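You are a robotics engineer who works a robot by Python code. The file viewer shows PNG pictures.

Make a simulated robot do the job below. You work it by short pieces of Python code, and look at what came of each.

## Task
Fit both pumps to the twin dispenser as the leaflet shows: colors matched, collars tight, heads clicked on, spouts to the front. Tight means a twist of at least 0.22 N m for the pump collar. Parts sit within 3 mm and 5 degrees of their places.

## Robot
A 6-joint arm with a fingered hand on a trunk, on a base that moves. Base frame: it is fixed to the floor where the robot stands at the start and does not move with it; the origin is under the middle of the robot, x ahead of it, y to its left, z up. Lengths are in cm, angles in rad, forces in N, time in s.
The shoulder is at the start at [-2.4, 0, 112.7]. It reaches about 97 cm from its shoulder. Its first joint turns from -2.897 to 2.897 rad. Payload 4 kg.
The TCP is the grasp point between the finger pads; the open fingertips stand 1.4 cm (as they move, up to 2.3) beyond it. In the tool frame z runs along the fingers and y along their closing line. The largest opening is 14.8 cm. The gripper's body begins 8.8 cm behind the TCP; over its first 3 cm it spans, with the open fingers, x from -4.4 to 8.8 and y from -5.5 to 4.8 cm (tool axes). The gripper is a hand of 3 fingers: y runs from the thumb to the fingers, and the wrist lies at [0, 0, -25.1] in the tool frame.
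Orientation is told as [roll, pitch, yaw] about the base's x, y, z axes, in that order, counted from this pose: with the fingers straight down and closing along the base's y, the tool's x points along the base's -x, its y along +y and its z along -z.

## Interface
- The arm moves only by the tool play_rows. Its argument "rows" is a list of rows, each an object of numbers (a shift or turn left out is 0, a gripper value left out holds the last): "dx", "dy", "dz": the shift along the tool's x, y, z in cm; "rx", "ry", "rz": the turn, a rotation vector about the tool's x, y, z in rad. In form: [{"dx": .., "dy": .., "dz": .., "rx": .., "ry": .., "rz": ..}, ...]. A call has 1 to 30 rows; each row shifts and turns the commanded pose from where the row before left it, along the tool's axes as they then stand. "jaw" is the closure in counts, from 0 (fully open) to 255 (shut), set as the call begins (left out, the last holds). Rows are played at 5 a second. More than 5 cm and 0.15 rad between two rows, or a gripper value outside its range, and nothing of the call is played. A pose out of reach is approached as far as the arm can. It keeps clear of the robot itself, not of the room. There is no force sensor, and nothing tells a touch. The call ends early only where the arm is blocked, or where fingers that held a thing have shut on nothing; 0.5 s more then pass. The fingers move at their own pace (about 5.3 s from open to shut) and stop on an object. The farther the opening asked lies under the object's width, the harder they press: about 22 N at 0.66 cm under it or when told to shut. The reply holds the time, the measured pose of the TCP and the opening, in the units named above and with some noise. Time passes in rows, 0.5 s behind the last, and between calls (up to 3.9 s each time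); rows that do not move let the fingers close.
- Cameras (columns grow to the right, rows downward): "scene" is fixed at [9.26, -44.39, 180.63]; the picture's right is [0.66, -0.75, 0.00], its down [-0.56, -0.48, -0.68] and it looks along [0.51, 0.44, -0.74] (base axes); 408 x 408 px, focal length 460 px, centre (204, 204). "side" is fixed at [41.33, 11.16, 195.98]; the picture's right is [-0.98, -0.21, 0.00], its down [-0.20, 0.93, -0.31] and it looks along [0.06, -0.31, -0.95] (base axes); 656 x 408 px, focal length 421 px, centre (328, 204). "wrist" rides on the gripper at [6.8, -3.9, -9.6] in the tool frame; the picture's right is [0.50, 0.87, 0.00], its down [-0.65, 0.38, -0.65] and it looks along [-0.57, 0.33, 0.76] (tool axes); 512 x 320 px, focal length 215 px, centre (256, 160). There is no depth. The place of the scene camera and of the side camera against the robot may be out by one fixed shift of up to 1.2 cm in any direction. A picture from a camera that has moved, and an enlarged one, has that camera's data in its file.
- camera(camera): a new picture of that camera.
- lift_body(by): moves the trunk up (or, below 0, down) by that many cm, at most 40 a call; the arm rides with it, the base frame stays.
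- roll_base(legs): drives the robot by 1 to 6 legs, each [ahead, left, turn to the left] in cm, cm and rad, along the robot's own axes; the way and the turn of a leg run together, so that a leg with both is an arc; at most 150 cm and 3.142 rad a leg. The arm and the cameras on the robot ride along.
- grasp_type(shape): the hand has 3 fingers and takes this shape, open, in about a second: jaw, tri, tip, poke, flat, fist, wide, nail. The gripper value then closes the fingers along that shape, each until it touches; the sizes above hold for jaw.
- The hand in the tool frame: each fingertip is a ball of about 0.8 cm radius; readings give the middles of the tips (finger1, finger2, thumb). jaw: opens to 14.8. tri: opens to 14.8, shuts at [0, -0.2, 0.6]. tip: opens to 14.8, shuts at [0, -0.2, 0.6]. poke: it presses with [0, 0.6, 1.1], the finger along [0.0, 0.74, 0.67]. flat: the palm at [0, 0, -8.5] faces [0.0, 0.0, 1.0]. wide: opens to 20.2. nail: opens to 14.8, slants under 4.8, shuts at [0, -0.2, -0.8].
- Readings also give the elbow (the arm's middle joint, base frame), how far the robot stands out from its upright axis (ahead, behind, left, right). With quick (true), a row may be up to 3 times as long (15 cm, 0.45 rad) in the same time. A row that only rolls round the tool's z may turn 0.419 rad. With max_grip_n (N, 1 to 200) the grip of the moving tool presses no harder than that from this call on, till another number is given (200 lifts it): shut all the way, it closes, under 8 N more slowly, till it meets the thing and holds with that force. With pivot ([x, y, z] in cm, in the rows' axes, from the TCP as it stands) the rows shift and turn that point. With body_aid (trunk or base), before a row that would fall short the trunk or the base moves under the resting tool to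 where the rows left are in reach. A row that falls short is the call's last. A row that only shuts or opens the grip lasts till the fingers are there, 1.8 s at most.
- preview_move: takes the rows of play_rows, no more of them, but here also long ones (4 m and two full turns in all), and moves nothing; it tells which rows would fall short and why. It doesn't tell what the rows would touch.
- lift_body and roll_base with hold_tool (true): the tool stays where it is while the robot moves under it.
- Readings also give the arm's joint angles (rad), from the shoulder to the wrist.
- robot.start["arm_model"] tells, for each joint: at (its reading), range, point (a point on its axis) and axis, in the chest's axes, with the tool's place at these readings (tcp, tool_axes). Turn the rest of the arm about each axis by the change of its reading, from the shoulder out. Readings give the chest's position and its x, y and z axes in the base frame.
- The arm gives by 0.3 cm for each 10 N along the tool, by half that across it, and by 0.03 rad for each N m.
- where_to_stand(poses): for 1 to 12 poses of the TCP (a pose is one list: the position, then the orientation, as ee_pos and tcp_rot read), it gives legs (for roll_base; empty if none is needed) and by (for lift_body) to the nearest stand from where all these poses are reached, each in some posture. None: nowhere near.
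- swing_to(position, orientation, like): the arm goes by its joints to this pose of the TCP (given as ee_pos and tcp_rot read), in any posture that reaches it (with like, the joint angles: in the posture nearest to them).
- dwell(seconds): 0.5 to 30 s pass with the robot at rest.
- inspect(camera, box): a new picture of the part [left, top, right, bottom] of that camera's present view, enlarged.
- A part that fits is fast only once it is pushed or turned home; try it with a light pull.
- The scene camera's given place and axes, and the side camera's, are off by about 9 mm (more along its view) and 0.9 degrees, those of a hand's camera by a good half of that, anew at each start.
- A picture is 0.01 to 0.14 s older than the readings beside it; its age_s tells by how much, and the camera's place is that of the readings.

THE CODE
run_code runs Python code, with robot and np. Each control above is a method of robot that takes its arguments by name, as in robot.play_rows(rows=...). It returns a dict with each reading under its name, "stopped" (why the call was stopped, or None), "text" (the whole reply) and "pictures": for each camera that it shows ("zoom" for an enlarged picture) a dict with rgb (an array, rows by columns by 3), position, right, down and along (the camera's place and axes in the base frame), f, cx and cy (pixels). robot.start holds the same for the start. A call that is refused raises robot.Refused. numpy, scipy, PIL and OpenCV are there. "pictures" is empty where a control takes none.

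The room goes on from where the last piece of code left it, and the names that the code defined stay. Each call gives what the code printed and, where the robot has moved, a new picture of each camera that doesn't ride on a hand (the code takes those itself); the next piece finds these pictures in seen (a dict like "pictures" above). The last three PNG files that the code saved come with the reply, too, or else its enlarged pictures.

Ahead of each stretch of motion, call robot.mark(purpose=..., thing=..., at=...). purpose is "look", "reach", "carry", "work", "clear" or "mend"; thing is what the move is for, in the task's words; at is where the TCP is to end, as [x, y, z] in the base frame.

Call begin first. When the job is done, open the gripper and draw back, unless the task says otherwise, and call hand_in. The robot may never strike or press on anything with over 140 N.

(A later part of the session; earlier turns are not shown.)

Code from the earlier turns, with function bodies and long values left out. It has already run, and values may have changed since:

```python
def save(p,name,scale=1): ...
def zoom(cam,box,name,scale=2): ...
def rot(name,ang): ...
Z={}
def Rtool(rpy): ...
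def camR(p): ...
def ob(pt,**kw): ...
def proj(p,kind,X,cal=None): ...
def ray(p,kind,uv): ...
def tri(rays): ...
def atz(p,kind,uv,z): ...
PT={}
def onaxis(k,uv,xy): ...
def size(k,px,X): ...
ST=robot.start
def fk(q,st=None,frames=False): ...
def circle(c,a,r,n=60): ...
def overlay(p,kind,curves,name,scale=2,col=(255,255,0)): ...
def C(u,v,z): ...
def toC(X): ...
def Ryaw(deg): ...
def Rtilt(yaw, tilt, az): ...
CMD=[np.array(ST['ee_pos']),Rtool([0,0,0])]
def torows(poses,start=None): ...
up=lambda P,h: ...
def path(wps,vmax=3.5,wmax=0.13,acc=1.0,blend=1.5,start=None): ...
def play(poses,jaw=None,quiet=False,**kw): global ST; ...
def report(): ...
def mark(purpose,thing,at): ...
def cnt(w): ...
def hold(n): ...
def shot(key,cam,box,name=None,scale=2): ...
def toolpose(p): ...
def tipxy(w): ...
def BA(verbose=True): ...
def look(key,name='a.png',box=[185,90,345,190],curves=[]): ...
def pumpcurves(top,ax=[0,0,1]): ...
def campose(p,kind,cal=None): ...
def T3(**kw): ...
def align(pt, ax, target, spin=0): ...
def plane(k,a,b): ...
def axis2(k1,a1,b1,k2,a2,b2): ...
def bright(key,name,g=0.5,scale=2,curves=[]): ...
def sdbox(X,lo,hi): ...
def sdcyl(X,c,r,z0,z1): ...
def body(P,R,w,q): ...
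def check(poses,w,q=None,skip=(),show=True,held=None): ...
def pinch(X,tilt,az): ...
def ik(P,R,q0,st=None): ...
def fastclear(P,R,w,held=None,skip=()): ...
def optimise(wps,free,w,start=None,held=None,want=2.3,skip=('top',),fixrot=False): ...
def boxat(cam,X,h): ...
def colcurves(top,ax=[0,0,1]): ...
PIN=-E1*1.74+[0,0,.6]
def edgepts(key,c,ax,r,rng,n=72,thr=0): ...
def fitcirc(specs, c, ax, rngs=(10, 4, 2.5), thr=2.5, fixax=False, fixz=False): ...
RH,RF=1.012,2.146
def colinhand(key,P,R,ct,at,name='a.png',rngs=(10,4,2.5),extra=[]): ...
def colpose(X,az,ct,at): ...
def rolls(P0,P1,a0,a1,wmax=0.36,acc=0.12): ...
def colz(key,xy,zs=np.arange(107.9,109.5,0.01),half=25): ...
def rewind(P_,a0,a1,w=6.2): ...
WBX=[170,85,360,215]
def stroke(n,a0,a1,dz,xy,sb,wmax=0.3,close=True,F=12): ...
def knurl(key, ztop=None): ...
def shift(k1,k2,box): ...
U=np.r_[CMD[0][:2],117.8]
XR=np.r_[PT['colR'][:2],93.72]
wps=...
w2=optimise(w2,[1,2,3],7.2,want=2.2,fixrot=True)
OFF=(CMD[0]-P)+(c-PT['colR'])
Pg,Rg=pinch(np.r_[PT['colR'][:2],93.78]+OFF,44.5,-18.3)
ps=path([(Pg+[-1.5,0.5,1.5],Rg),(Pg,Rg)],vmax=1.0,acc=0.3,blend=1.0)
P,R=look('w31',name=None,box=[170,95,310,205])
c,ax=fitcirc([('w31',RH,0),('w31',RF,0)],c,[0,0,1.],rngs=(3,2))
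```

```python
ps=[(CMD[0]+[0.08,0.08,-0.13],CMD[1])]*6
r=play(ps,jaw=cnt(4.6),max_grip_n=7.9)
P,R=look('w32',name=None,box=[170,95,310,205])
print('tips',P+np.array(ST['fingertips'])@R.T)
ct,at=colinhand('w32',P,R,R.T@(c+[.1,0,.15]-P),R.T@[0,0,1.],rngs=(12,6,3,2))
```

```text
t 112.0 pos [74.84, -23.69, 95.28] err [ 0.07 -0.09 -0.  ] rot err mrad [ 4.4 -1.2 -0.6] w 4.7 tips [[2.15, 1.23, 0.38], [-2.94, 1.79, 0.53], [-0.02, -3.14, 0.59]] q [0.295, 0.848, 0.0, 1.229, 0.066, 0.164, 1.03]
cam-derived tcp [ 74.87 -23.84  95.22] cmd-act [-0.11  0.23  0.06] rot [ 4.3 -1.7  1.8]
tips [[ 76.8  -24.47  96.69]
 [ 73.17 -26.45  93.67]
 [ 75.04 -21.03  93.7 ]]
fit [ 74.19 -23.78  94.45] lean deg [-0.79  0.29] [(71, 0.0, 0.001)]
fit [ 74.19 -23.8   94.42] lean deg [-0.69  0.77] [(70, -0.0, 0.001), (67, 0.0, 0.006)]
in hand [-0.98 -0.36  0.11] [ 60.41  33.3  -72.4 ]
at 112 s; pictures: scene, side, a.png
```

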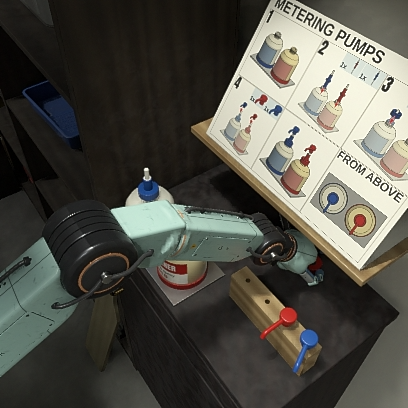

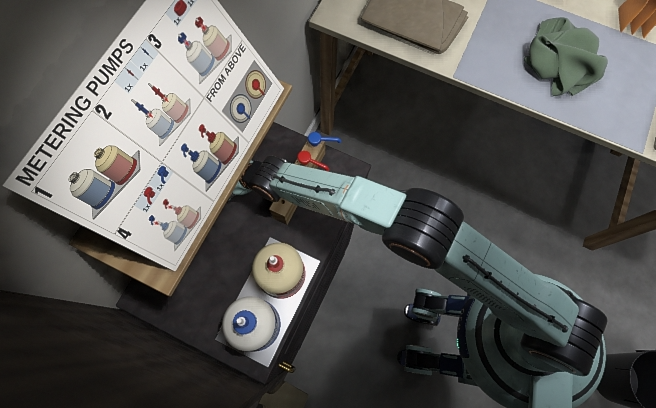

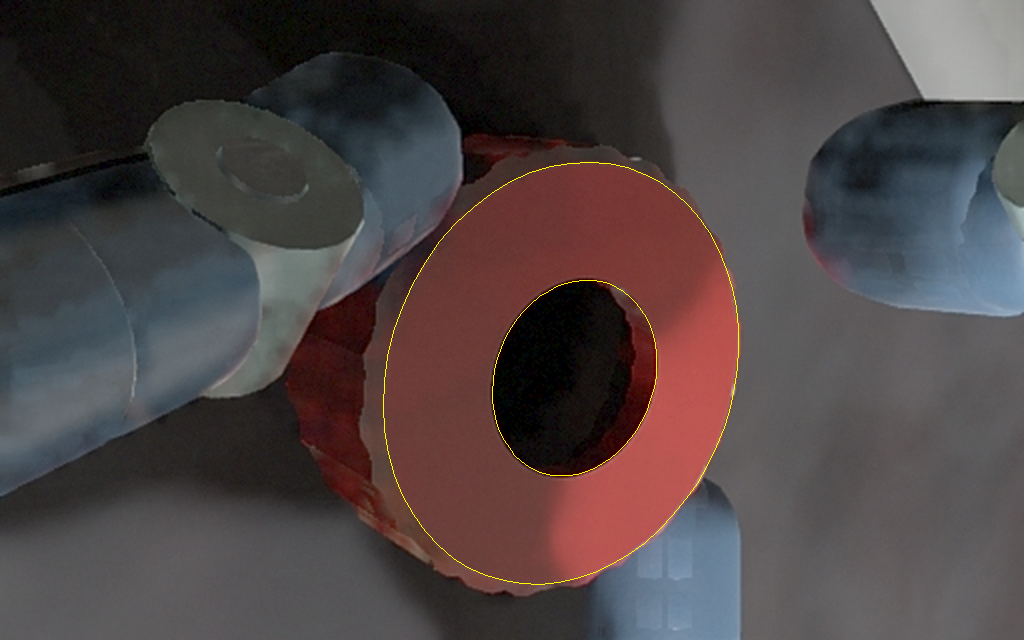

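```python
held=np.r_[circle(ct,at,2.3,13),circle(ct-at*1.8,at,2.3,13)]
NR=PT['neckR'];OFF=np.array([0.05,0.15,-0.05]);AXR=np.array([54.15,-2.03])
wps=[(CMD[0]+[-3.7,1.2,3.2],CMD[1]),(C(65.5,-2.8,104.6),Rtilt(-168,40,-16)),(C(56,0,111),Rtilt(-150,30,0)),(C(53.5,5,118),Rtilt(-120,35,30)),colpose(np.r_[AXR,117.8]+OFF,50,ct,at)]
w3=optimise(wps,[1,2,3],4.6,held=held,want=2.1,fixrot=True)
w3.append(colpose(np.r_[AXR,115.9]+OFF,50,ct,at))
ps=path(w3,vmax=2.1,wmax=0.12,acc=0.5,blend=2.5);check(ps,4.6,held=held)
Pe,Re=colpose(np.r_[AXR,109.05],50,ct,at);check([(Pe,Re)],3.4,q=[0.2,.3,0,1.6,.9,.7,-.7])
print(robot.preview_move(rows=torows(ps[1::2]+[(Pe,Re)]))['text'])
```

```text
[ 64.77  -1.57 104.5 ] lean 40.0
[ 56.49   2.18 111.11] lean 30.0
[ 54.87   6.46 118.46] lean 35.0
26 {'shelf': (1.57, 'cam', 8), 'leaflet': (1.83, 'cam', 9), 'rack': (1.49, 'held', 9), 'top': (0.31, 'held', 0), 'bottleR': (3.45, 'finger2', 12), 'pumpR': (1.55, 'tip1', 25)} 
  q [ 0.33  0.21  0.    1.71  0.92  1.02 -0.62] min [ 0.25  0.14  0.    1.25  0.04  0.11 -0.62] max [0.33 0.84 0.   1.8  0.92 1.04 1.08] step [0.02 0.06 0.   0.07 0.13 0.08 0.19]
1 {'bottleR': (-0.18, 'tip1', 0), 'pumpR': (0.31, 'tip1', 0)} 
  q [ 0.33  0.28  0.    1.8   1.02  0.92 -0.79] min [ 0.33  0.28  0.    1.8   1.02  0.92 -0.79] max [ 0.33  0.28  0.    1.8   1.02  0.92 -0.79] step 
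every row is in reach
fingertips at the last pose, as now bent (base frame): [[55.9, 0.1, 111.3], [56.3, -4.1, 108.2], [51.9, -0.3, 108.4]]
at 112 s; pictures: scene, side
```

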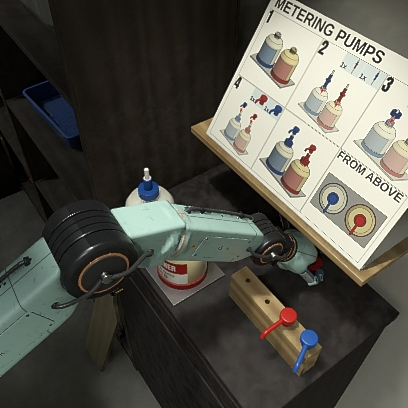

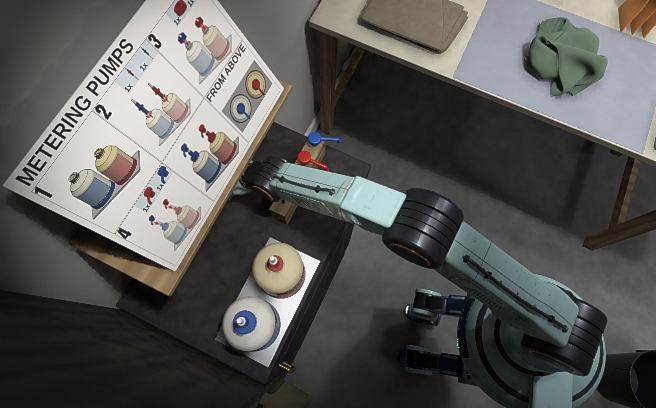

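```python
mark('carry','red collar',Pe)
ps=path(w3,vmax=1.85,wmax=0.11,acc=0.45,blend=2.5);print(len(ps));assert len(ps)<=30
r=play(ps)
P,R=look('w33',name=None,box=[170,95,310,205])
ct,at=colinhand('w33',P,R,ct,at,extra=pumpcurves(PT['topR']),rngs=(6,3,2))
shot('sc33','scene',[130,155,230,255]);bright('sc33','b.png',0.7,curves=colcurves(P+R@ct,R@at)+pumpcurves(PT['topR']));print(PT['topR'])
```

```text
29
t 118.3 pos [54.35, -1.31, 116.67] err [-0.15 -0.05  0.03] rot err mrad [ 2.3 -0.  -5.7] w 4.7 tips [[2.35, 1.28, 0.5], [-2.94, 1.79, 0.53], [-0.02, -3.14, 0.59]] q [0.333, 0.202, 0.0, 1.709, 0.923, 1.018, -0.618]
cam-derived tcp [ 54.46  -1.4  116.6 ] cmd-act [0.04 0.14 0.04] rot [ 2.8  2.3 -2.9]
fit [ 54.15  -2.04 115.82] lean deg [ 1.53 -0.36] [(72, -0.0, 0.0)]
fit [ 54.17  -2.05 115.79] lean deg [ 1.25 -0.33] [(72, 0.001, 0.003), (59, -0.003, 0.005)]
in hand [-1.02 -0.34  0.12] [ 60.21  35.13 -71.69]
[ 54.16  -2.01 113.75]
at 118 s; pictures: scene, side, a.png, b.png
```

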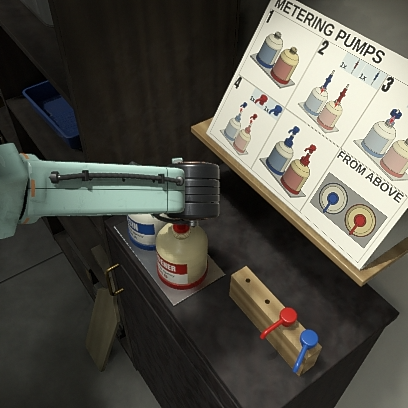

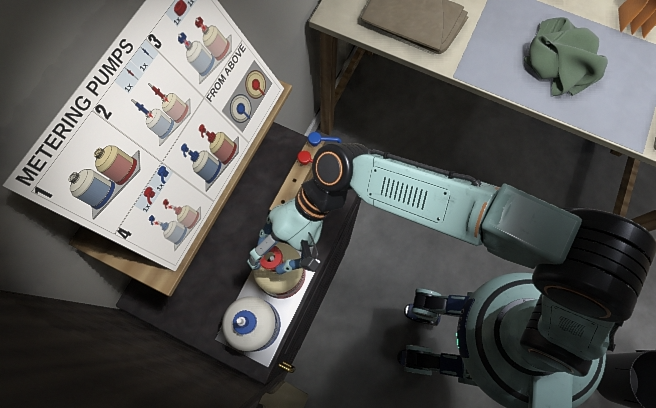

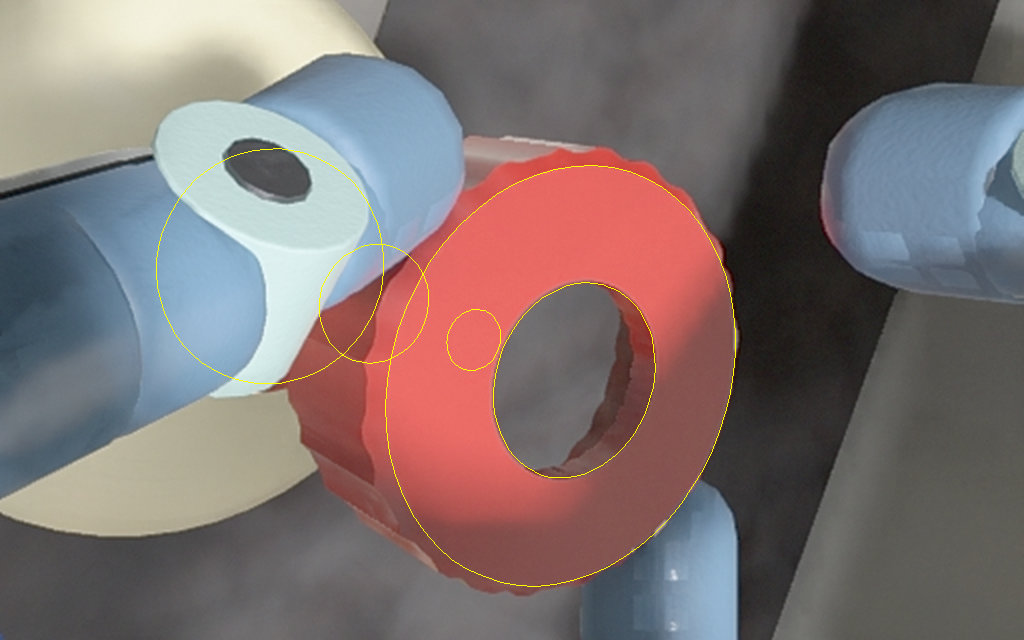

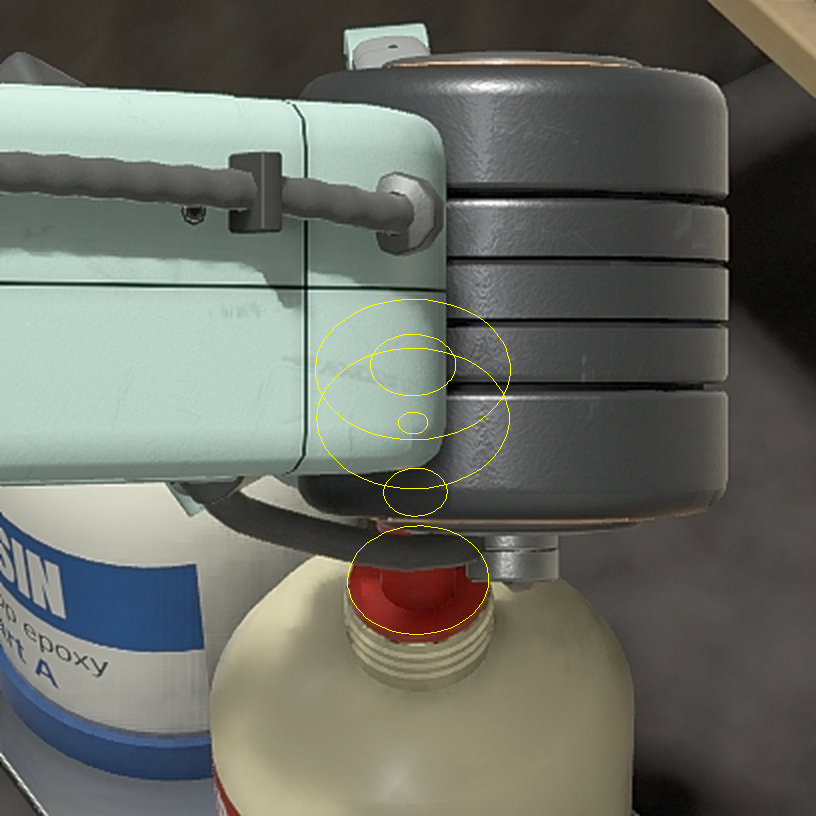

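```python
c=P+R@ct
shot('si33','side',boxat('side',c,34));bright('si33','b.png',0.8,scale=1.5,curves=[circle(np.r_[PT['topR'][:2],c[2]],[0,0,1],RH),circle(PT['topR'],[0,0,1],.35)])
Pn,Rn=align(c,R@at,np.r_[c[:2]+[0.02,0.01],112.15])
r=play(path([(Pn,Rn)],vmax=1.0,acc=0.35))
P,R=look('w34',name=None,box=[170,95,310,205])
ct,at=colinhand('w34',P,R,ct,at,name=None,rngs=(4,2.5))
c=P+R@ct
bright('w34','a.png',0.8,curves=[circle(c,R@at,RH)]+pumpcurves(np.r_[c[:2],113.74]))
```

```text
t 120.2 pos [54.5, -1.31, 113.03] err [-0.   -0.07  0.02] rot err mrad [ 2.7  3.6 -3.6] w 4.52 tips [[2.01, 1.2, 0.46], [-2.87, 1.89, 0.6], [-0.01, -2.92, 0.6]] q [0.332, 0.234, 0.0, 1.78, 0.988, 0.946, -0.733]
cam-derived tcp [ 54.52  -1.53 112.95] cmd-act [-0.02  0.29  0.06] rot [ 2.3  5.8 -1.9]
fit [ 54.23  -2.15 112.22] lean deg [-0.82 -0.08] [(64, -0.0, 0.006)]
fit [ 54.27  -2.16 112.18] lean deg [-1.2  -0.17] [(66, 0.005, 0.006), (65, -0.004, 0.008)]
in hand [-0.97 -0.31  0.11] [ 59.89  33.04 -72.95]
at 120 s; pictures: scene, side, b.png, a.png
```

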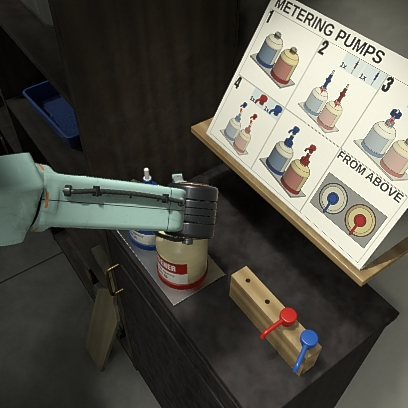

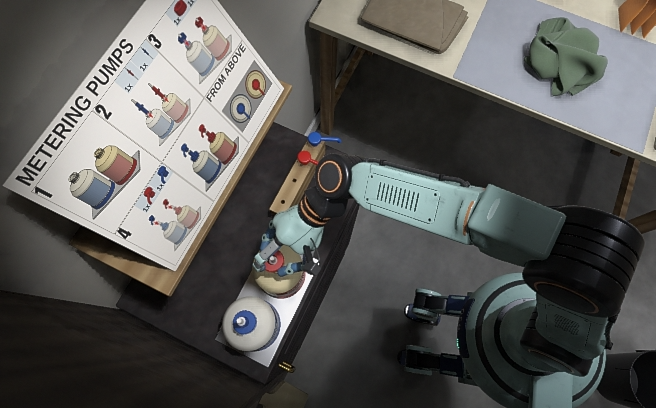

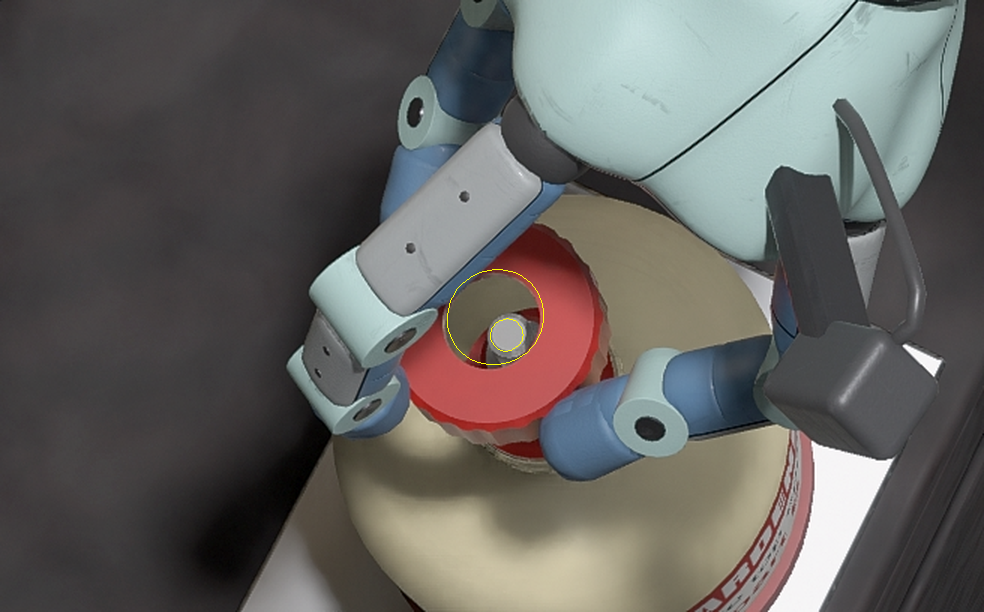

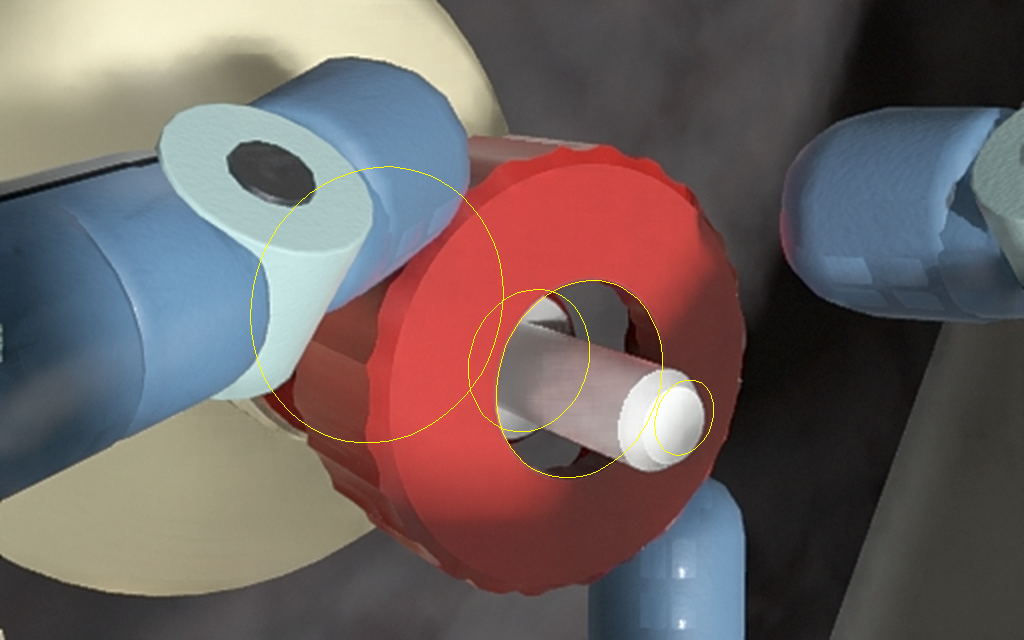

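```python
s=atz(Z['w34'],'wrist',(672/2,421/2),113.72);d=(s-c)[:2];print(d)
assert np.linalg.norm(d)<0.25
P0=CMD[0]+np.r_[d,0]
r=play(path([(up(P0,-0.3),CMD[1]),(up(P0,-3.3),CMD[1])],vmax=0.6,acc=0.18,blend=0.15))
P,R=look('w35',name=None,box=[170,95,320,215])
ct,at=colinhand('w35',P,R,ct,at,name='a.png',rngs=(4,2.5))
c=P+R@ct
```

```text
[-0.13 -0.04]
t 122.5 pos [54.23, -1.33, 109.77] err [-0.14 -0.05  0.06] rot err mrad [-1.3  3.7 -3.6] w 4.71 tips [[2.46, 1.4, 0.52], [-3.0, 1.87, 0.52], [0.0, -2.9, 0.46]] q [0.328, 0.272, 0.0, 1.824, 1.04, 0.899, -0.82]
cam-derived tcp [ 54.3   -1.46 109.69] cmd-act [0.07 0.18 0.02] rot [ 1.1  5.8 -2.1]
fit [ 53.98  -2.13 108.99] lean deg [ 1.17 -2.13] [(46, 0.001, 0.003)]
fit [ 54.01  -2.14 108.95] lean deg [ 0.79 -1.63] [(46, 0.001, 0.003), (46, -0.002, 0.009)]
in hand [-1.   -0.32  0.04] [ 57.79  36.88 -72.81]
at 122 s; pictures: scene, side, a.png
```

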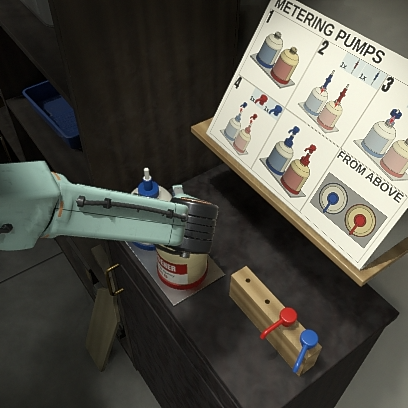

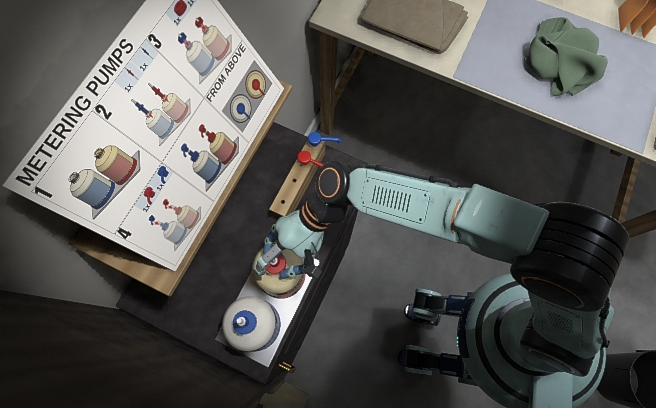

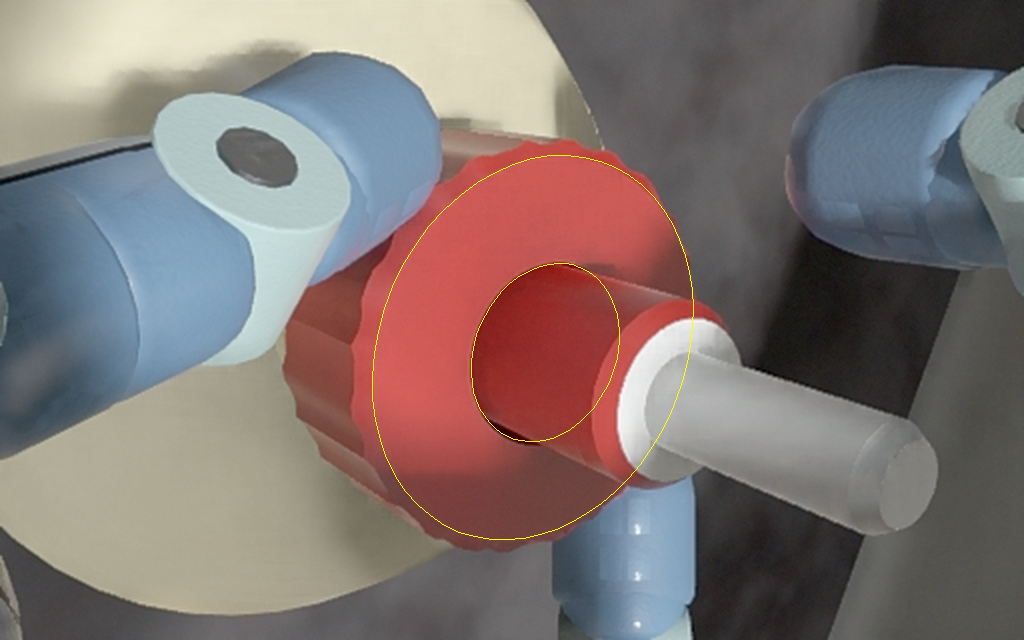

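```python
AXR=np.array([54.14,-2.05]);OFF=np.array([0.05,0.13,0.0])
G=np.r_[AXR,108.8]+OFF
ps=path([(G+[0.2,0.35,0.8],Rtilt(-85,22,50)),(G,Ryaw(-55))],vmax=2,wmax=0.145,acc=1.2,blend=1)
for P_,R_ in ps:
    T_=P_-OFF+tipxy(6.9)@R_.T;assert (np.linalg.norm(T_[:,:2]-AXR,axis=1)-3.1).min()>0.25,(T_)
ps+=rolls(G,G,-55,68,acc=0.15);check(ps,6.9)
check(rolls(G,up(G,-.8),68,-252,wmax=0.1),6.2,q=[0.03,.45,0,1.3,0,1.3,-2.8])
mark('reach','red collar',G)
r=play(hold(1),jaw=cnt(6.9));assert r['gripper_width']>6.3
r=play(ps)
P,R=look('w36',name='a.png',box=WBX)
SR=[142,188,222,268]
shot('sc36','scene',SR);bright('sc36','b.png',0.8,curves=colcurves(np.r_[AXR,109.1]))
```

```text
17 {'leaflet': (3.35, 'finger1', 9), 'bottleR': (0.82, 'tip1', 0), 'pumpR': (1.82, 'tip1', 0)} 
  q [ 0.04  0.43  0.    1.38  0.    1.21 -2.79] min [ 0.04  0.28  0.    1.38  0.    0.89 -2.79] max [ 0.31  0.43  0.    1.8   0.97  1.21 -0.5 ] step [0.05 0.03 0.   0.07 0.19 0.07 0.33]
56 {'shelf': (2.33, 'cam', 50), 'leaflet': (2.43, 'cam', 50), 'bottleR': (1.09, 'tip1', 38), 'pumpR': (2.09, 'tip1', 38)} 
  q [0.04 0.43 0.   1.39 0.   1.19 2.79] min [ 0.04  0.43  0.    1.38  0.    1.19 -2.7 ] max [0.04 0.43 0.   1.39 0.   1.21 2.79] step [0.  0.  0.  0.  0.  0.  0.1]
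t 123.8 pos [54.39, -1.37, 109.77] err [ 0.02 -0.09  0.06] rot err mrad [ 1.7  5.2 -1.4] w 6.9 tips [[3.53, 2.05, 0.58], [-3.71, 2.2, 0.61], [0.06, -4.32, 0.56]] q [0.328, 0.274, 0.0, 1.824, 1.044, 0.899, -0.824]
t 127.7 pos [54.2, -2.08, 108.82] err [ 0.01 -0.16  0.02] rot err mrad [ 0.4 -4.5  0.2] w 6.93 tips [[3.67, 2.07, 0.57], [-3.71, 2.2, 0.61], [0.06, -4.32, 0.56]] q [0.038, 0.422, 0.0, 1.375, 0.007, 1.21, -2.798]
cam-derived tcp [ 54.27  -1.93 108.89] cmd-act [-0.08  0.01 -0.09] rot [-1.  -3.1 -0.9]
at 128 s; pictures: scene, side, a.png, b.png
```

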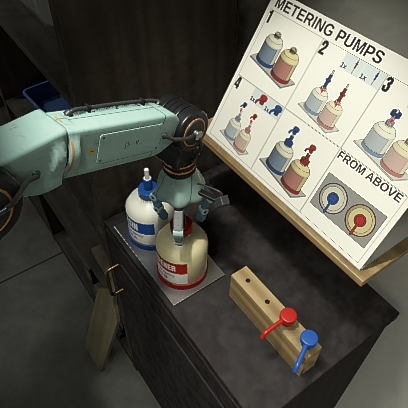

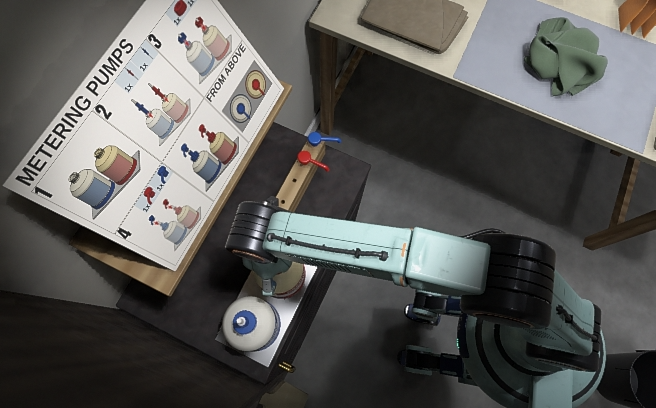

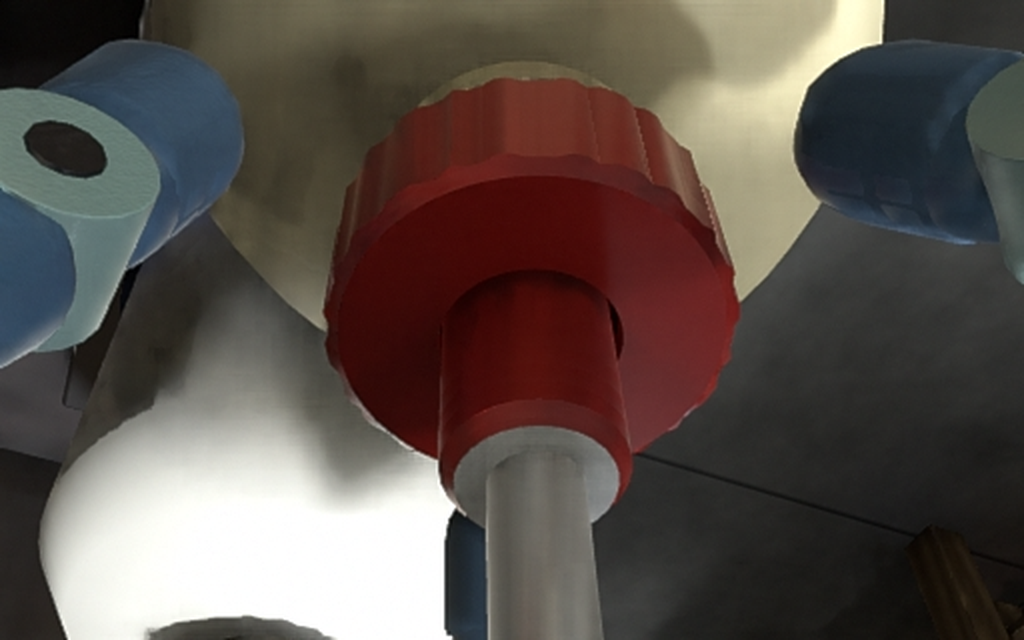

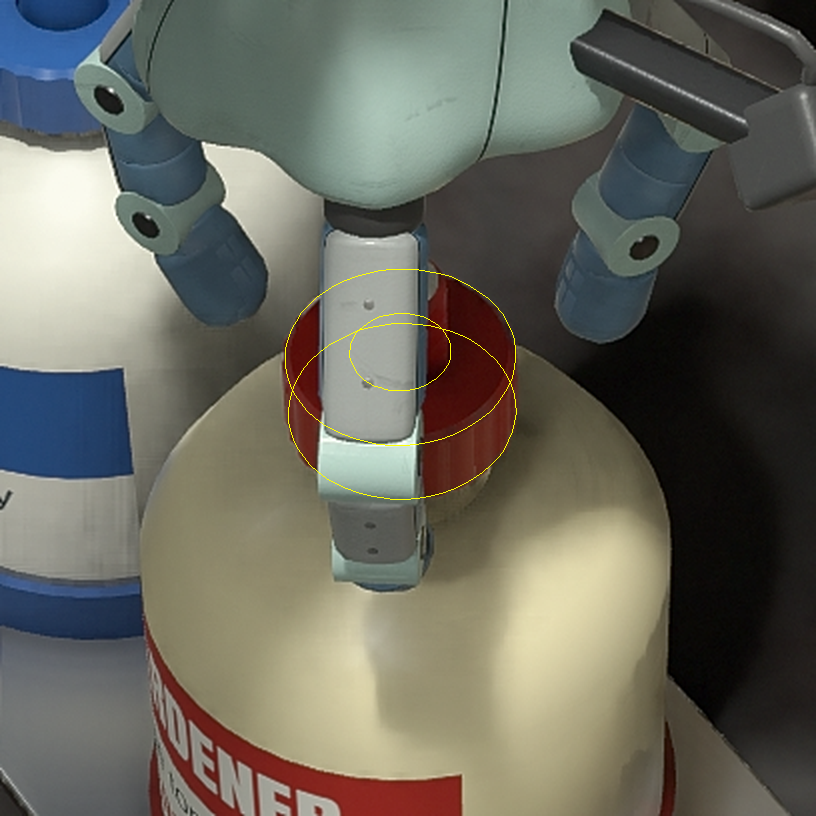

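```python
OFF=np.array([-0.06,0.12,0.0]);G=np.r_[AXR,108.8]+OFF
mark('work','red collar',up(G,-.4))
play([(G,CMD[1])]*4,jaw=255,max_grip_n=10)
assert 3.7<ST['gripper_width']<4.6
look('ws10a',name='a.png',box=WBX)
ps=rolls(up(G,-0.1),up(G,-0.42),68,-220,wmax=0.32,acc=0.08);play(ps)
look('ws10b',name='b.png',box=WBX);shot('scs10','scene',SR);print('collar top',colz('scs10',AXR))
```

```text
t 129.0 pos [54.26, -2.0, 108.74] err [ 0.18 -0.07 -0.06] rot err mrad [ 0.4 -4.5 -1.8] w 3.97 tips [[2.64, 1.52, 0.58], [-2.47, 1.44, 0.67], [0.09, -2.92, 0.54]] q [0.038, 0.421, 0.0, 1.379, 0.007, 1.208, -2.796]
cam-derived tcp [ 54.12  -2.03 108.87] cmd-act [-0.04  0.1  -0.07] rot [-1.8 -2.2 -2.1]
t 133.2 pos [54.0, -2.01, 108.44] err [-0.08 -0.08  0.06] rot err mrad [ 1.2  2.9 -2.5] w 4.07 tips [[2.48, 1.5, 0.58], [-2.37, 1.3, 0.56], [-0.05, -2.71, 0.6]] q [0.037, 0.424, 0.0, 1.386, 0.005, 1.203, 2.234]
cam-derived tcp [ 53.86  -2.15 108.43] cmd-act [ 0.22  0.22 -0.05] rot [-0.7 -0.1 -4. ]
collar top [108.77, 108.74]
at 133 s; pictures: scene, side, a.png, b.png
```

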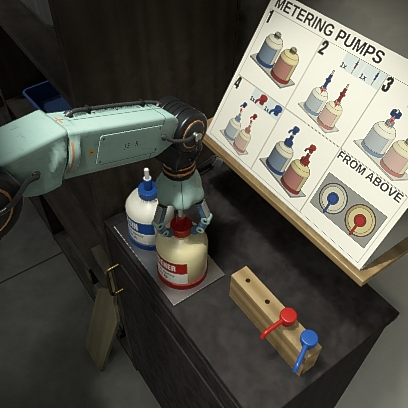

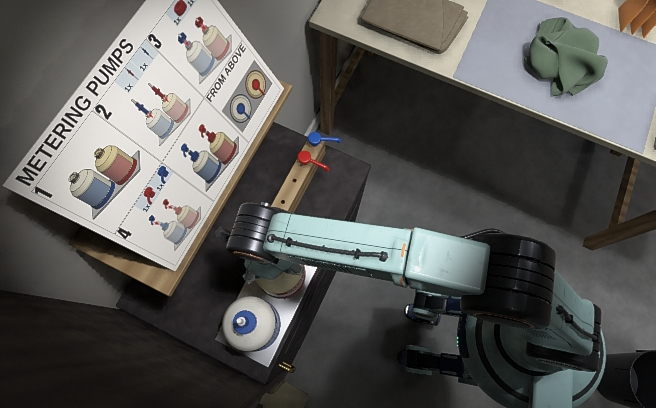

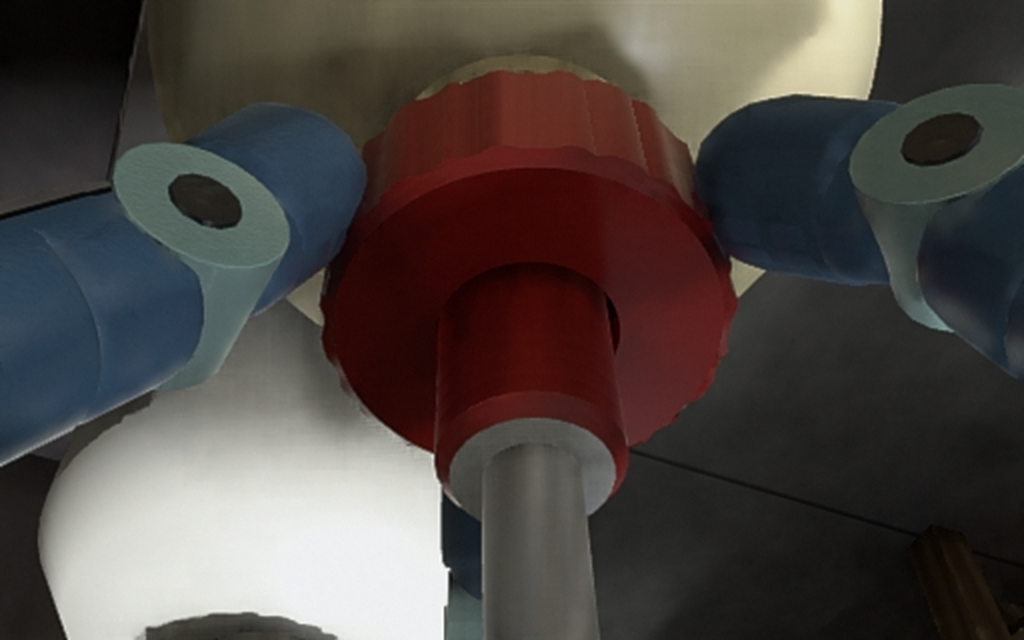

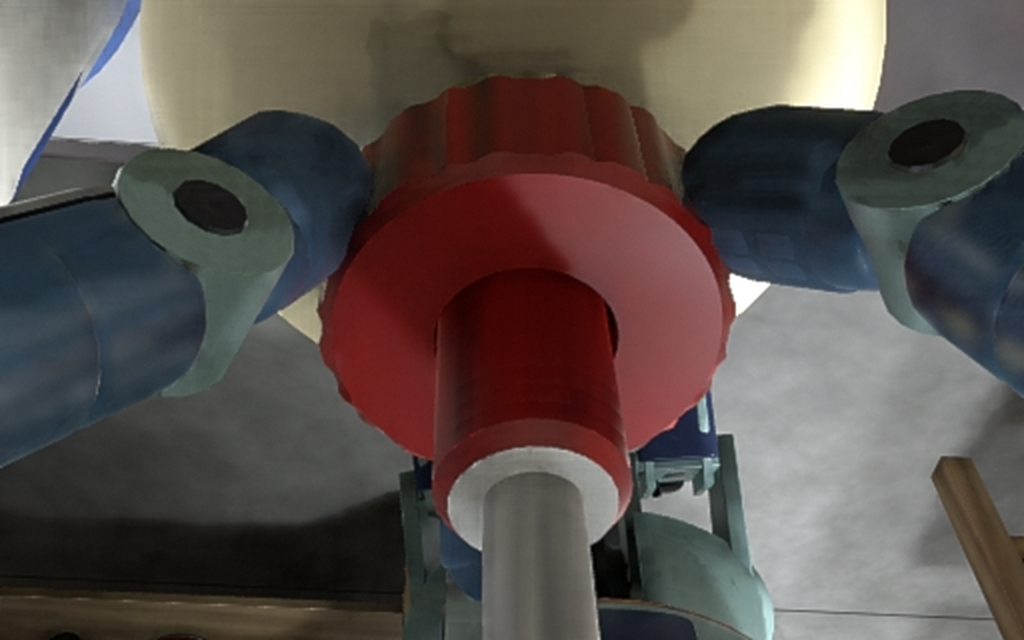

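```python
OFF=np.array([0.0,0.12,0.0]);G=np.r_[AXR,108.46]+OFF
mark('work','red collar',up(G,-.32))
rewind(G,-220,68)
stroke(11,68,-220,-0.32,AXR,SR,wmax=0.32,F=10)
```

```text
t 137.7 pos [54.2, -2.03, 108.54] err [ 0.06 -0.1   0.08] rot err mrad [-1.3 -0.6  2.2] w 6.29 tips [[3.35, 2.08, 0.53], [-3.44, 1.9, 0.58], [0.0, -3.9, 0.57]] q [0.04, 0.422, 0.0, 1.386, 0.005, 1.201, -2.803]
t 139.3 pos [54.18, -1.98, 108.53] err [ 0.04 -0.05  0.07] rot err mrad [ 2.8 -1.1 -0.8] w 4.2 tips [[2.55, 1.41, 0.63], [-2.38, 1.31, 0.63], [0.05, -2.82, 0.45]] q [0.04, 0.421, 0.0, 1.388, 0.007, 1.199, -2.798]
cam-derived tcp [ 54.11  -1.97 108.56] cmd-act [ 0.03  0.04 -0.1 ] rot [-2.5 -1.3 -0.8]
t 143.5 pos [54.05, -2.13, 108.22] err [-0.09 -0.2   0.08] rot err mrad [-1.7  2.7  0.5] w 4.31 tips [[2.55, 1.41, 0.63], [-2.42, 1.38, 0.55], [0.03, -2.86, 0.49]] q [0.038, 0.426, 0.0, 1.391, 0.005, 1.197, 2.229]
cam-derived tcp [ 54.05  -2.1  108.18] cmd-act [ 0.09  0.17 -0.04] rot [-0.7  1.4 -1.3]
collar top [108.45, 108.44]
at 143 s; pictures: scene, side, a.png, b.png
```

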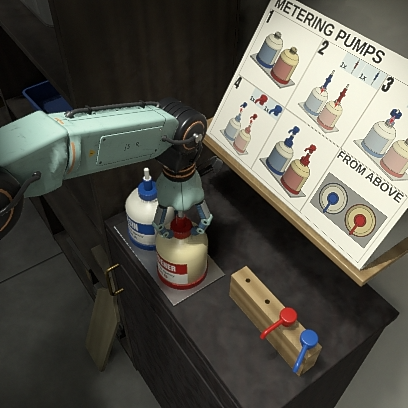

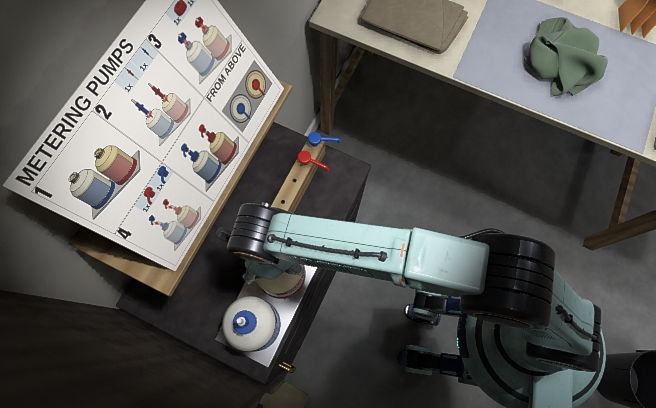

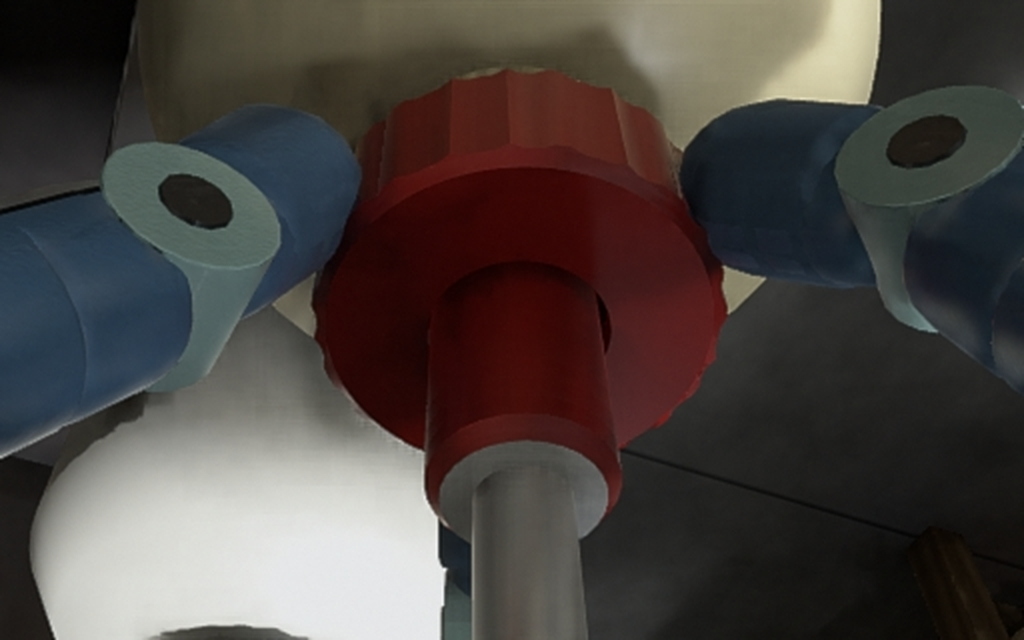

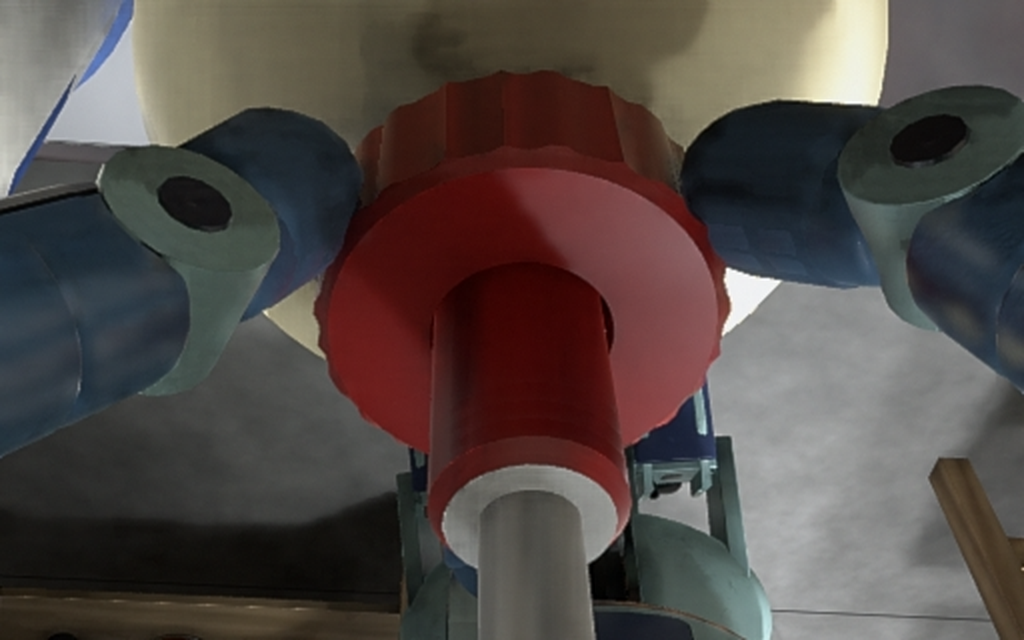

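```python
G=np.r_[AXR,108.14]+OFF
mark('work','red collar',up(G,-.18))
rewind(G,-220,68)
play(hold(1),jaw=255,max_grip_n=10);look('ws12a',name='a.png',box=WBX)
v=np.array([.08,.16,.24,.3,.3,.3,.3,.28,.24,.2,.16,.13,.1,.08,.06]);s=np.cumsum(v)/v.sum()
play([(up(G,-.18*k),Ryaw(68-168*k)) for k in s])
look('ws12b',name='b.png',box=WBX);shot('scs12','scene',SR);print('collar top',colz('scs12',AXR))
```

```text
t 148.0 pos [54.11, -1.96, 108.33] err [-0.03 -0.03  0.19] rot err mrad [ 1.1 -2.6 -0.8] w 6.14 tips [[3.45, 1.97, 0.61], [-3.35, 1.97, 0.59], [0.03, -3.87, 0.63]] q [0.038, 0.424, 0.0, 1.391, 0.007, 1.192, -2.798]
t 149.7 pos [54.11, -1.97, 108.29] err [-0.03 -0.04  0.15] rot err mrad [ 1.1 -2.6 -4.8] w 4.01 tips [[2.5, 1.38, 0.54], [-2.25, 1.39, 0.65], [0.01, -2.78, 0.57]] q [0.038, 0.424, 0.0, 1.393, 0.005, 1.192, -2.794]
cam-derived tcp [ 54.19  -2.08 108.26] cmd-act [-0.05  0.15 -0.12] rot [-1.4 -1.9 -4.5]
t 153.1 pos [54.09, -2.2, 107.9] err [-0.05 -0.27 -0.06] rot err mrad [-6.1  0.   6.3] w 4.04 tips [[2.58, 1.19, 0.66], [-2.21, 1.54, 0.56], [0.01, -2.78, 0.57]] q [0.038, 0.426, 0.0, 1.395, 0.0, 1.189, 0.133]
cam-derived tcp [ 54.21  -2.28 108.01] cmd-act [-0.07  0.35 -0.05] rot [-3.8  0.4  5.8]
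collar top [108.27, 108.26]
at 153 s; pictures: scene, side, a.png, b.png
```

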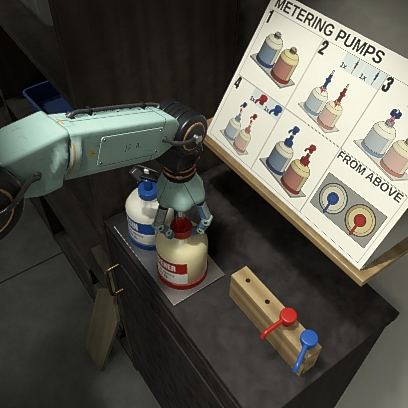

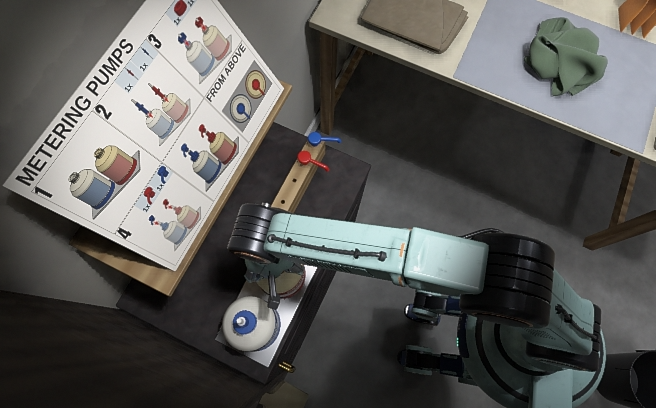

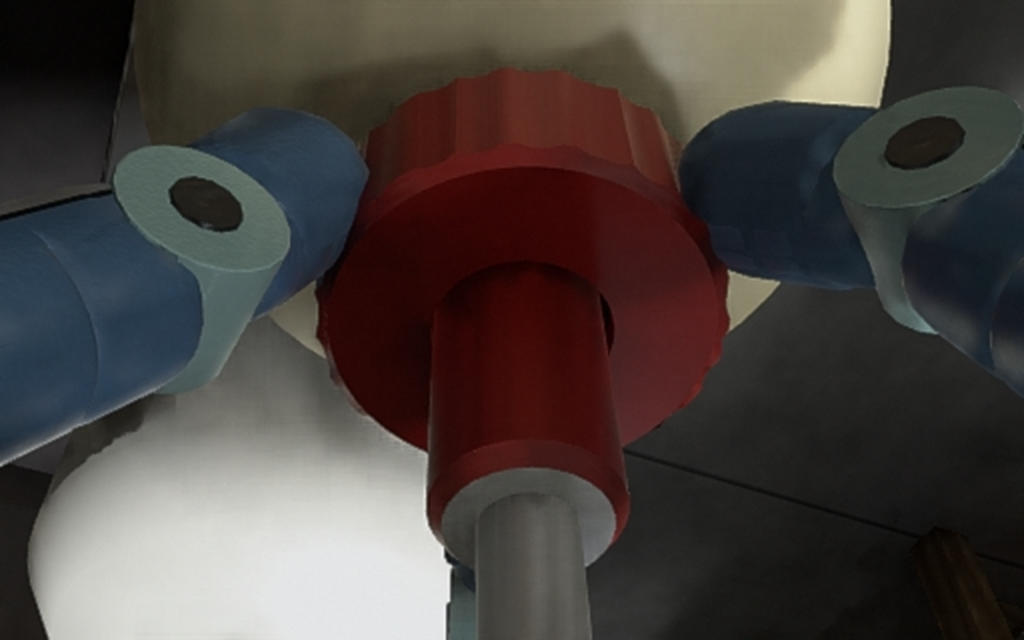

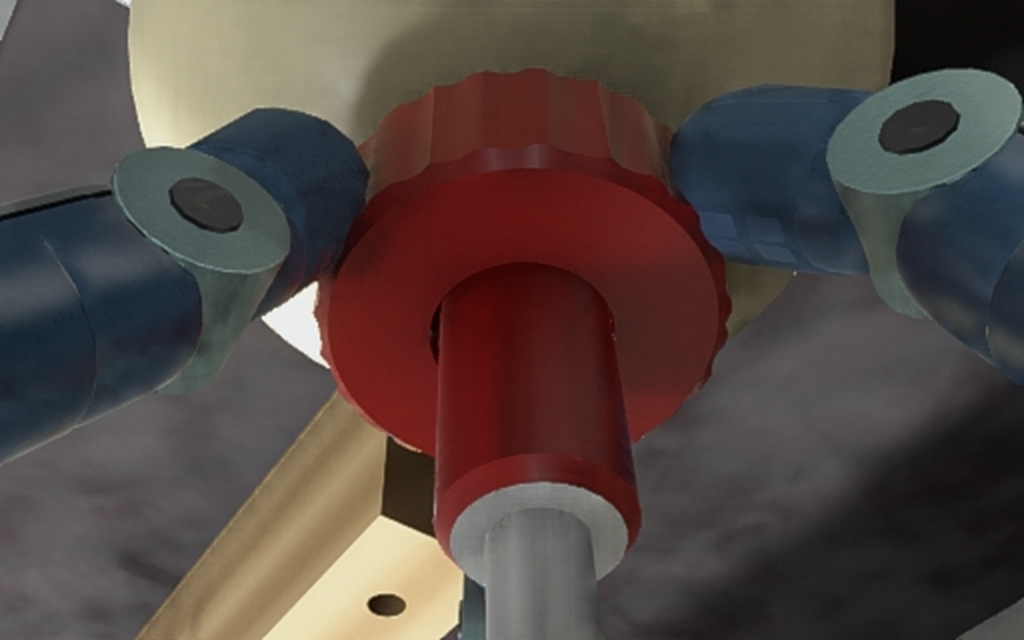

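```python
stroke(13,-100,-114,0,AXR,SR,wmax=0.07,close=False)
```

```text
t 154.4 pos [54.05, -2.02, 108.0] err [-0.09 -0.09  0.04] rot err mrad [-5.8 -0.7  9.7] w 4.11 tips [[2.61, 1.06, 0.51], [-2.12, 1.68, 0.58], [0.01, -2.78, 0.57]] q [0.037, 0.424, 0.0, 1.4, -0.002, 1.185, 0.372]
cam-derived tcp [ 53.95  -2.22 107.89] cmd-act [0.19 0.29 0.07] rot [-3.5 -1.5 11.8]
collar top [108.27, 108.26]
at 154 s; pictures: scene, side, b.png
```

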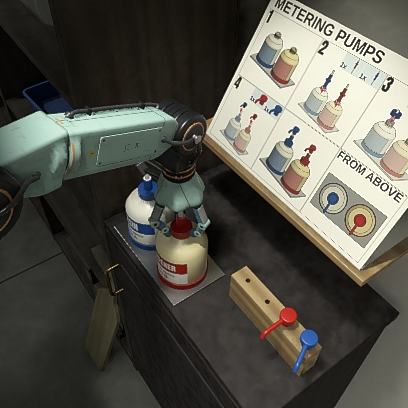

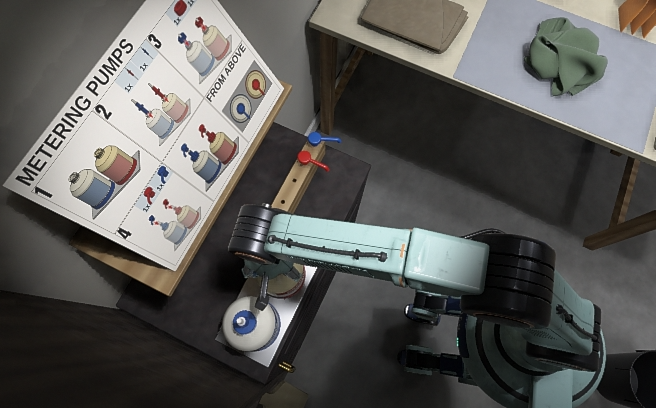

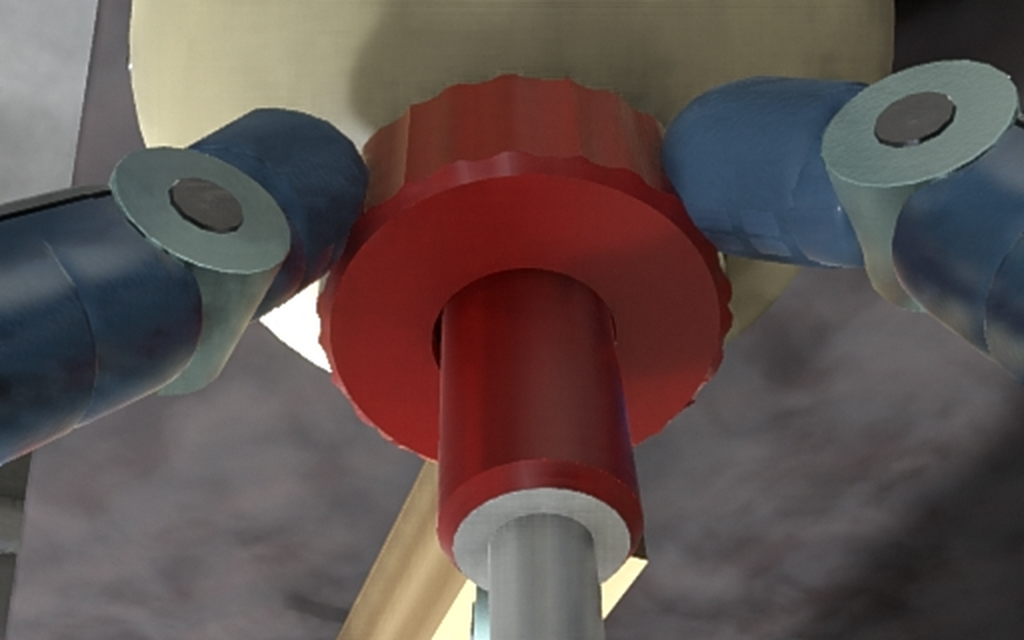

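```python
U=np.r_[CMD[0][:2],117.6]
mark('clear','red collar',U)
r=play(hold(1),jaw=cnt(6.0))
P,R=look('wt3',name=None,box=WBX)
shot('sch','scene',[255,300,325,370],'a.png');shot('sih','side',[290,120,358,188],'b.png');
```

```text
t 155.6 pos [54.05, -1.97, 108.04] err [-0.09 -0.04  0.08] rot err mrad [-3.9 -3.7 -2.3] w 5.94 tips [[3.19, 1.82, 0.62], [-3.27, 1.99, 0.69], [-0.01, -3.84, 0.53]] q [0.037, 0.424, 0.0, 1.4, 0.0, 1.183, 0.386]
cam-derived tcp [ 54.08  -2.19 107.99] cmd-act [ 0.06  0.26 -0.03] rot [-2.9 -1.7 -1.7]
at 156 s; pictures: scene, side, a.png, b.png
```

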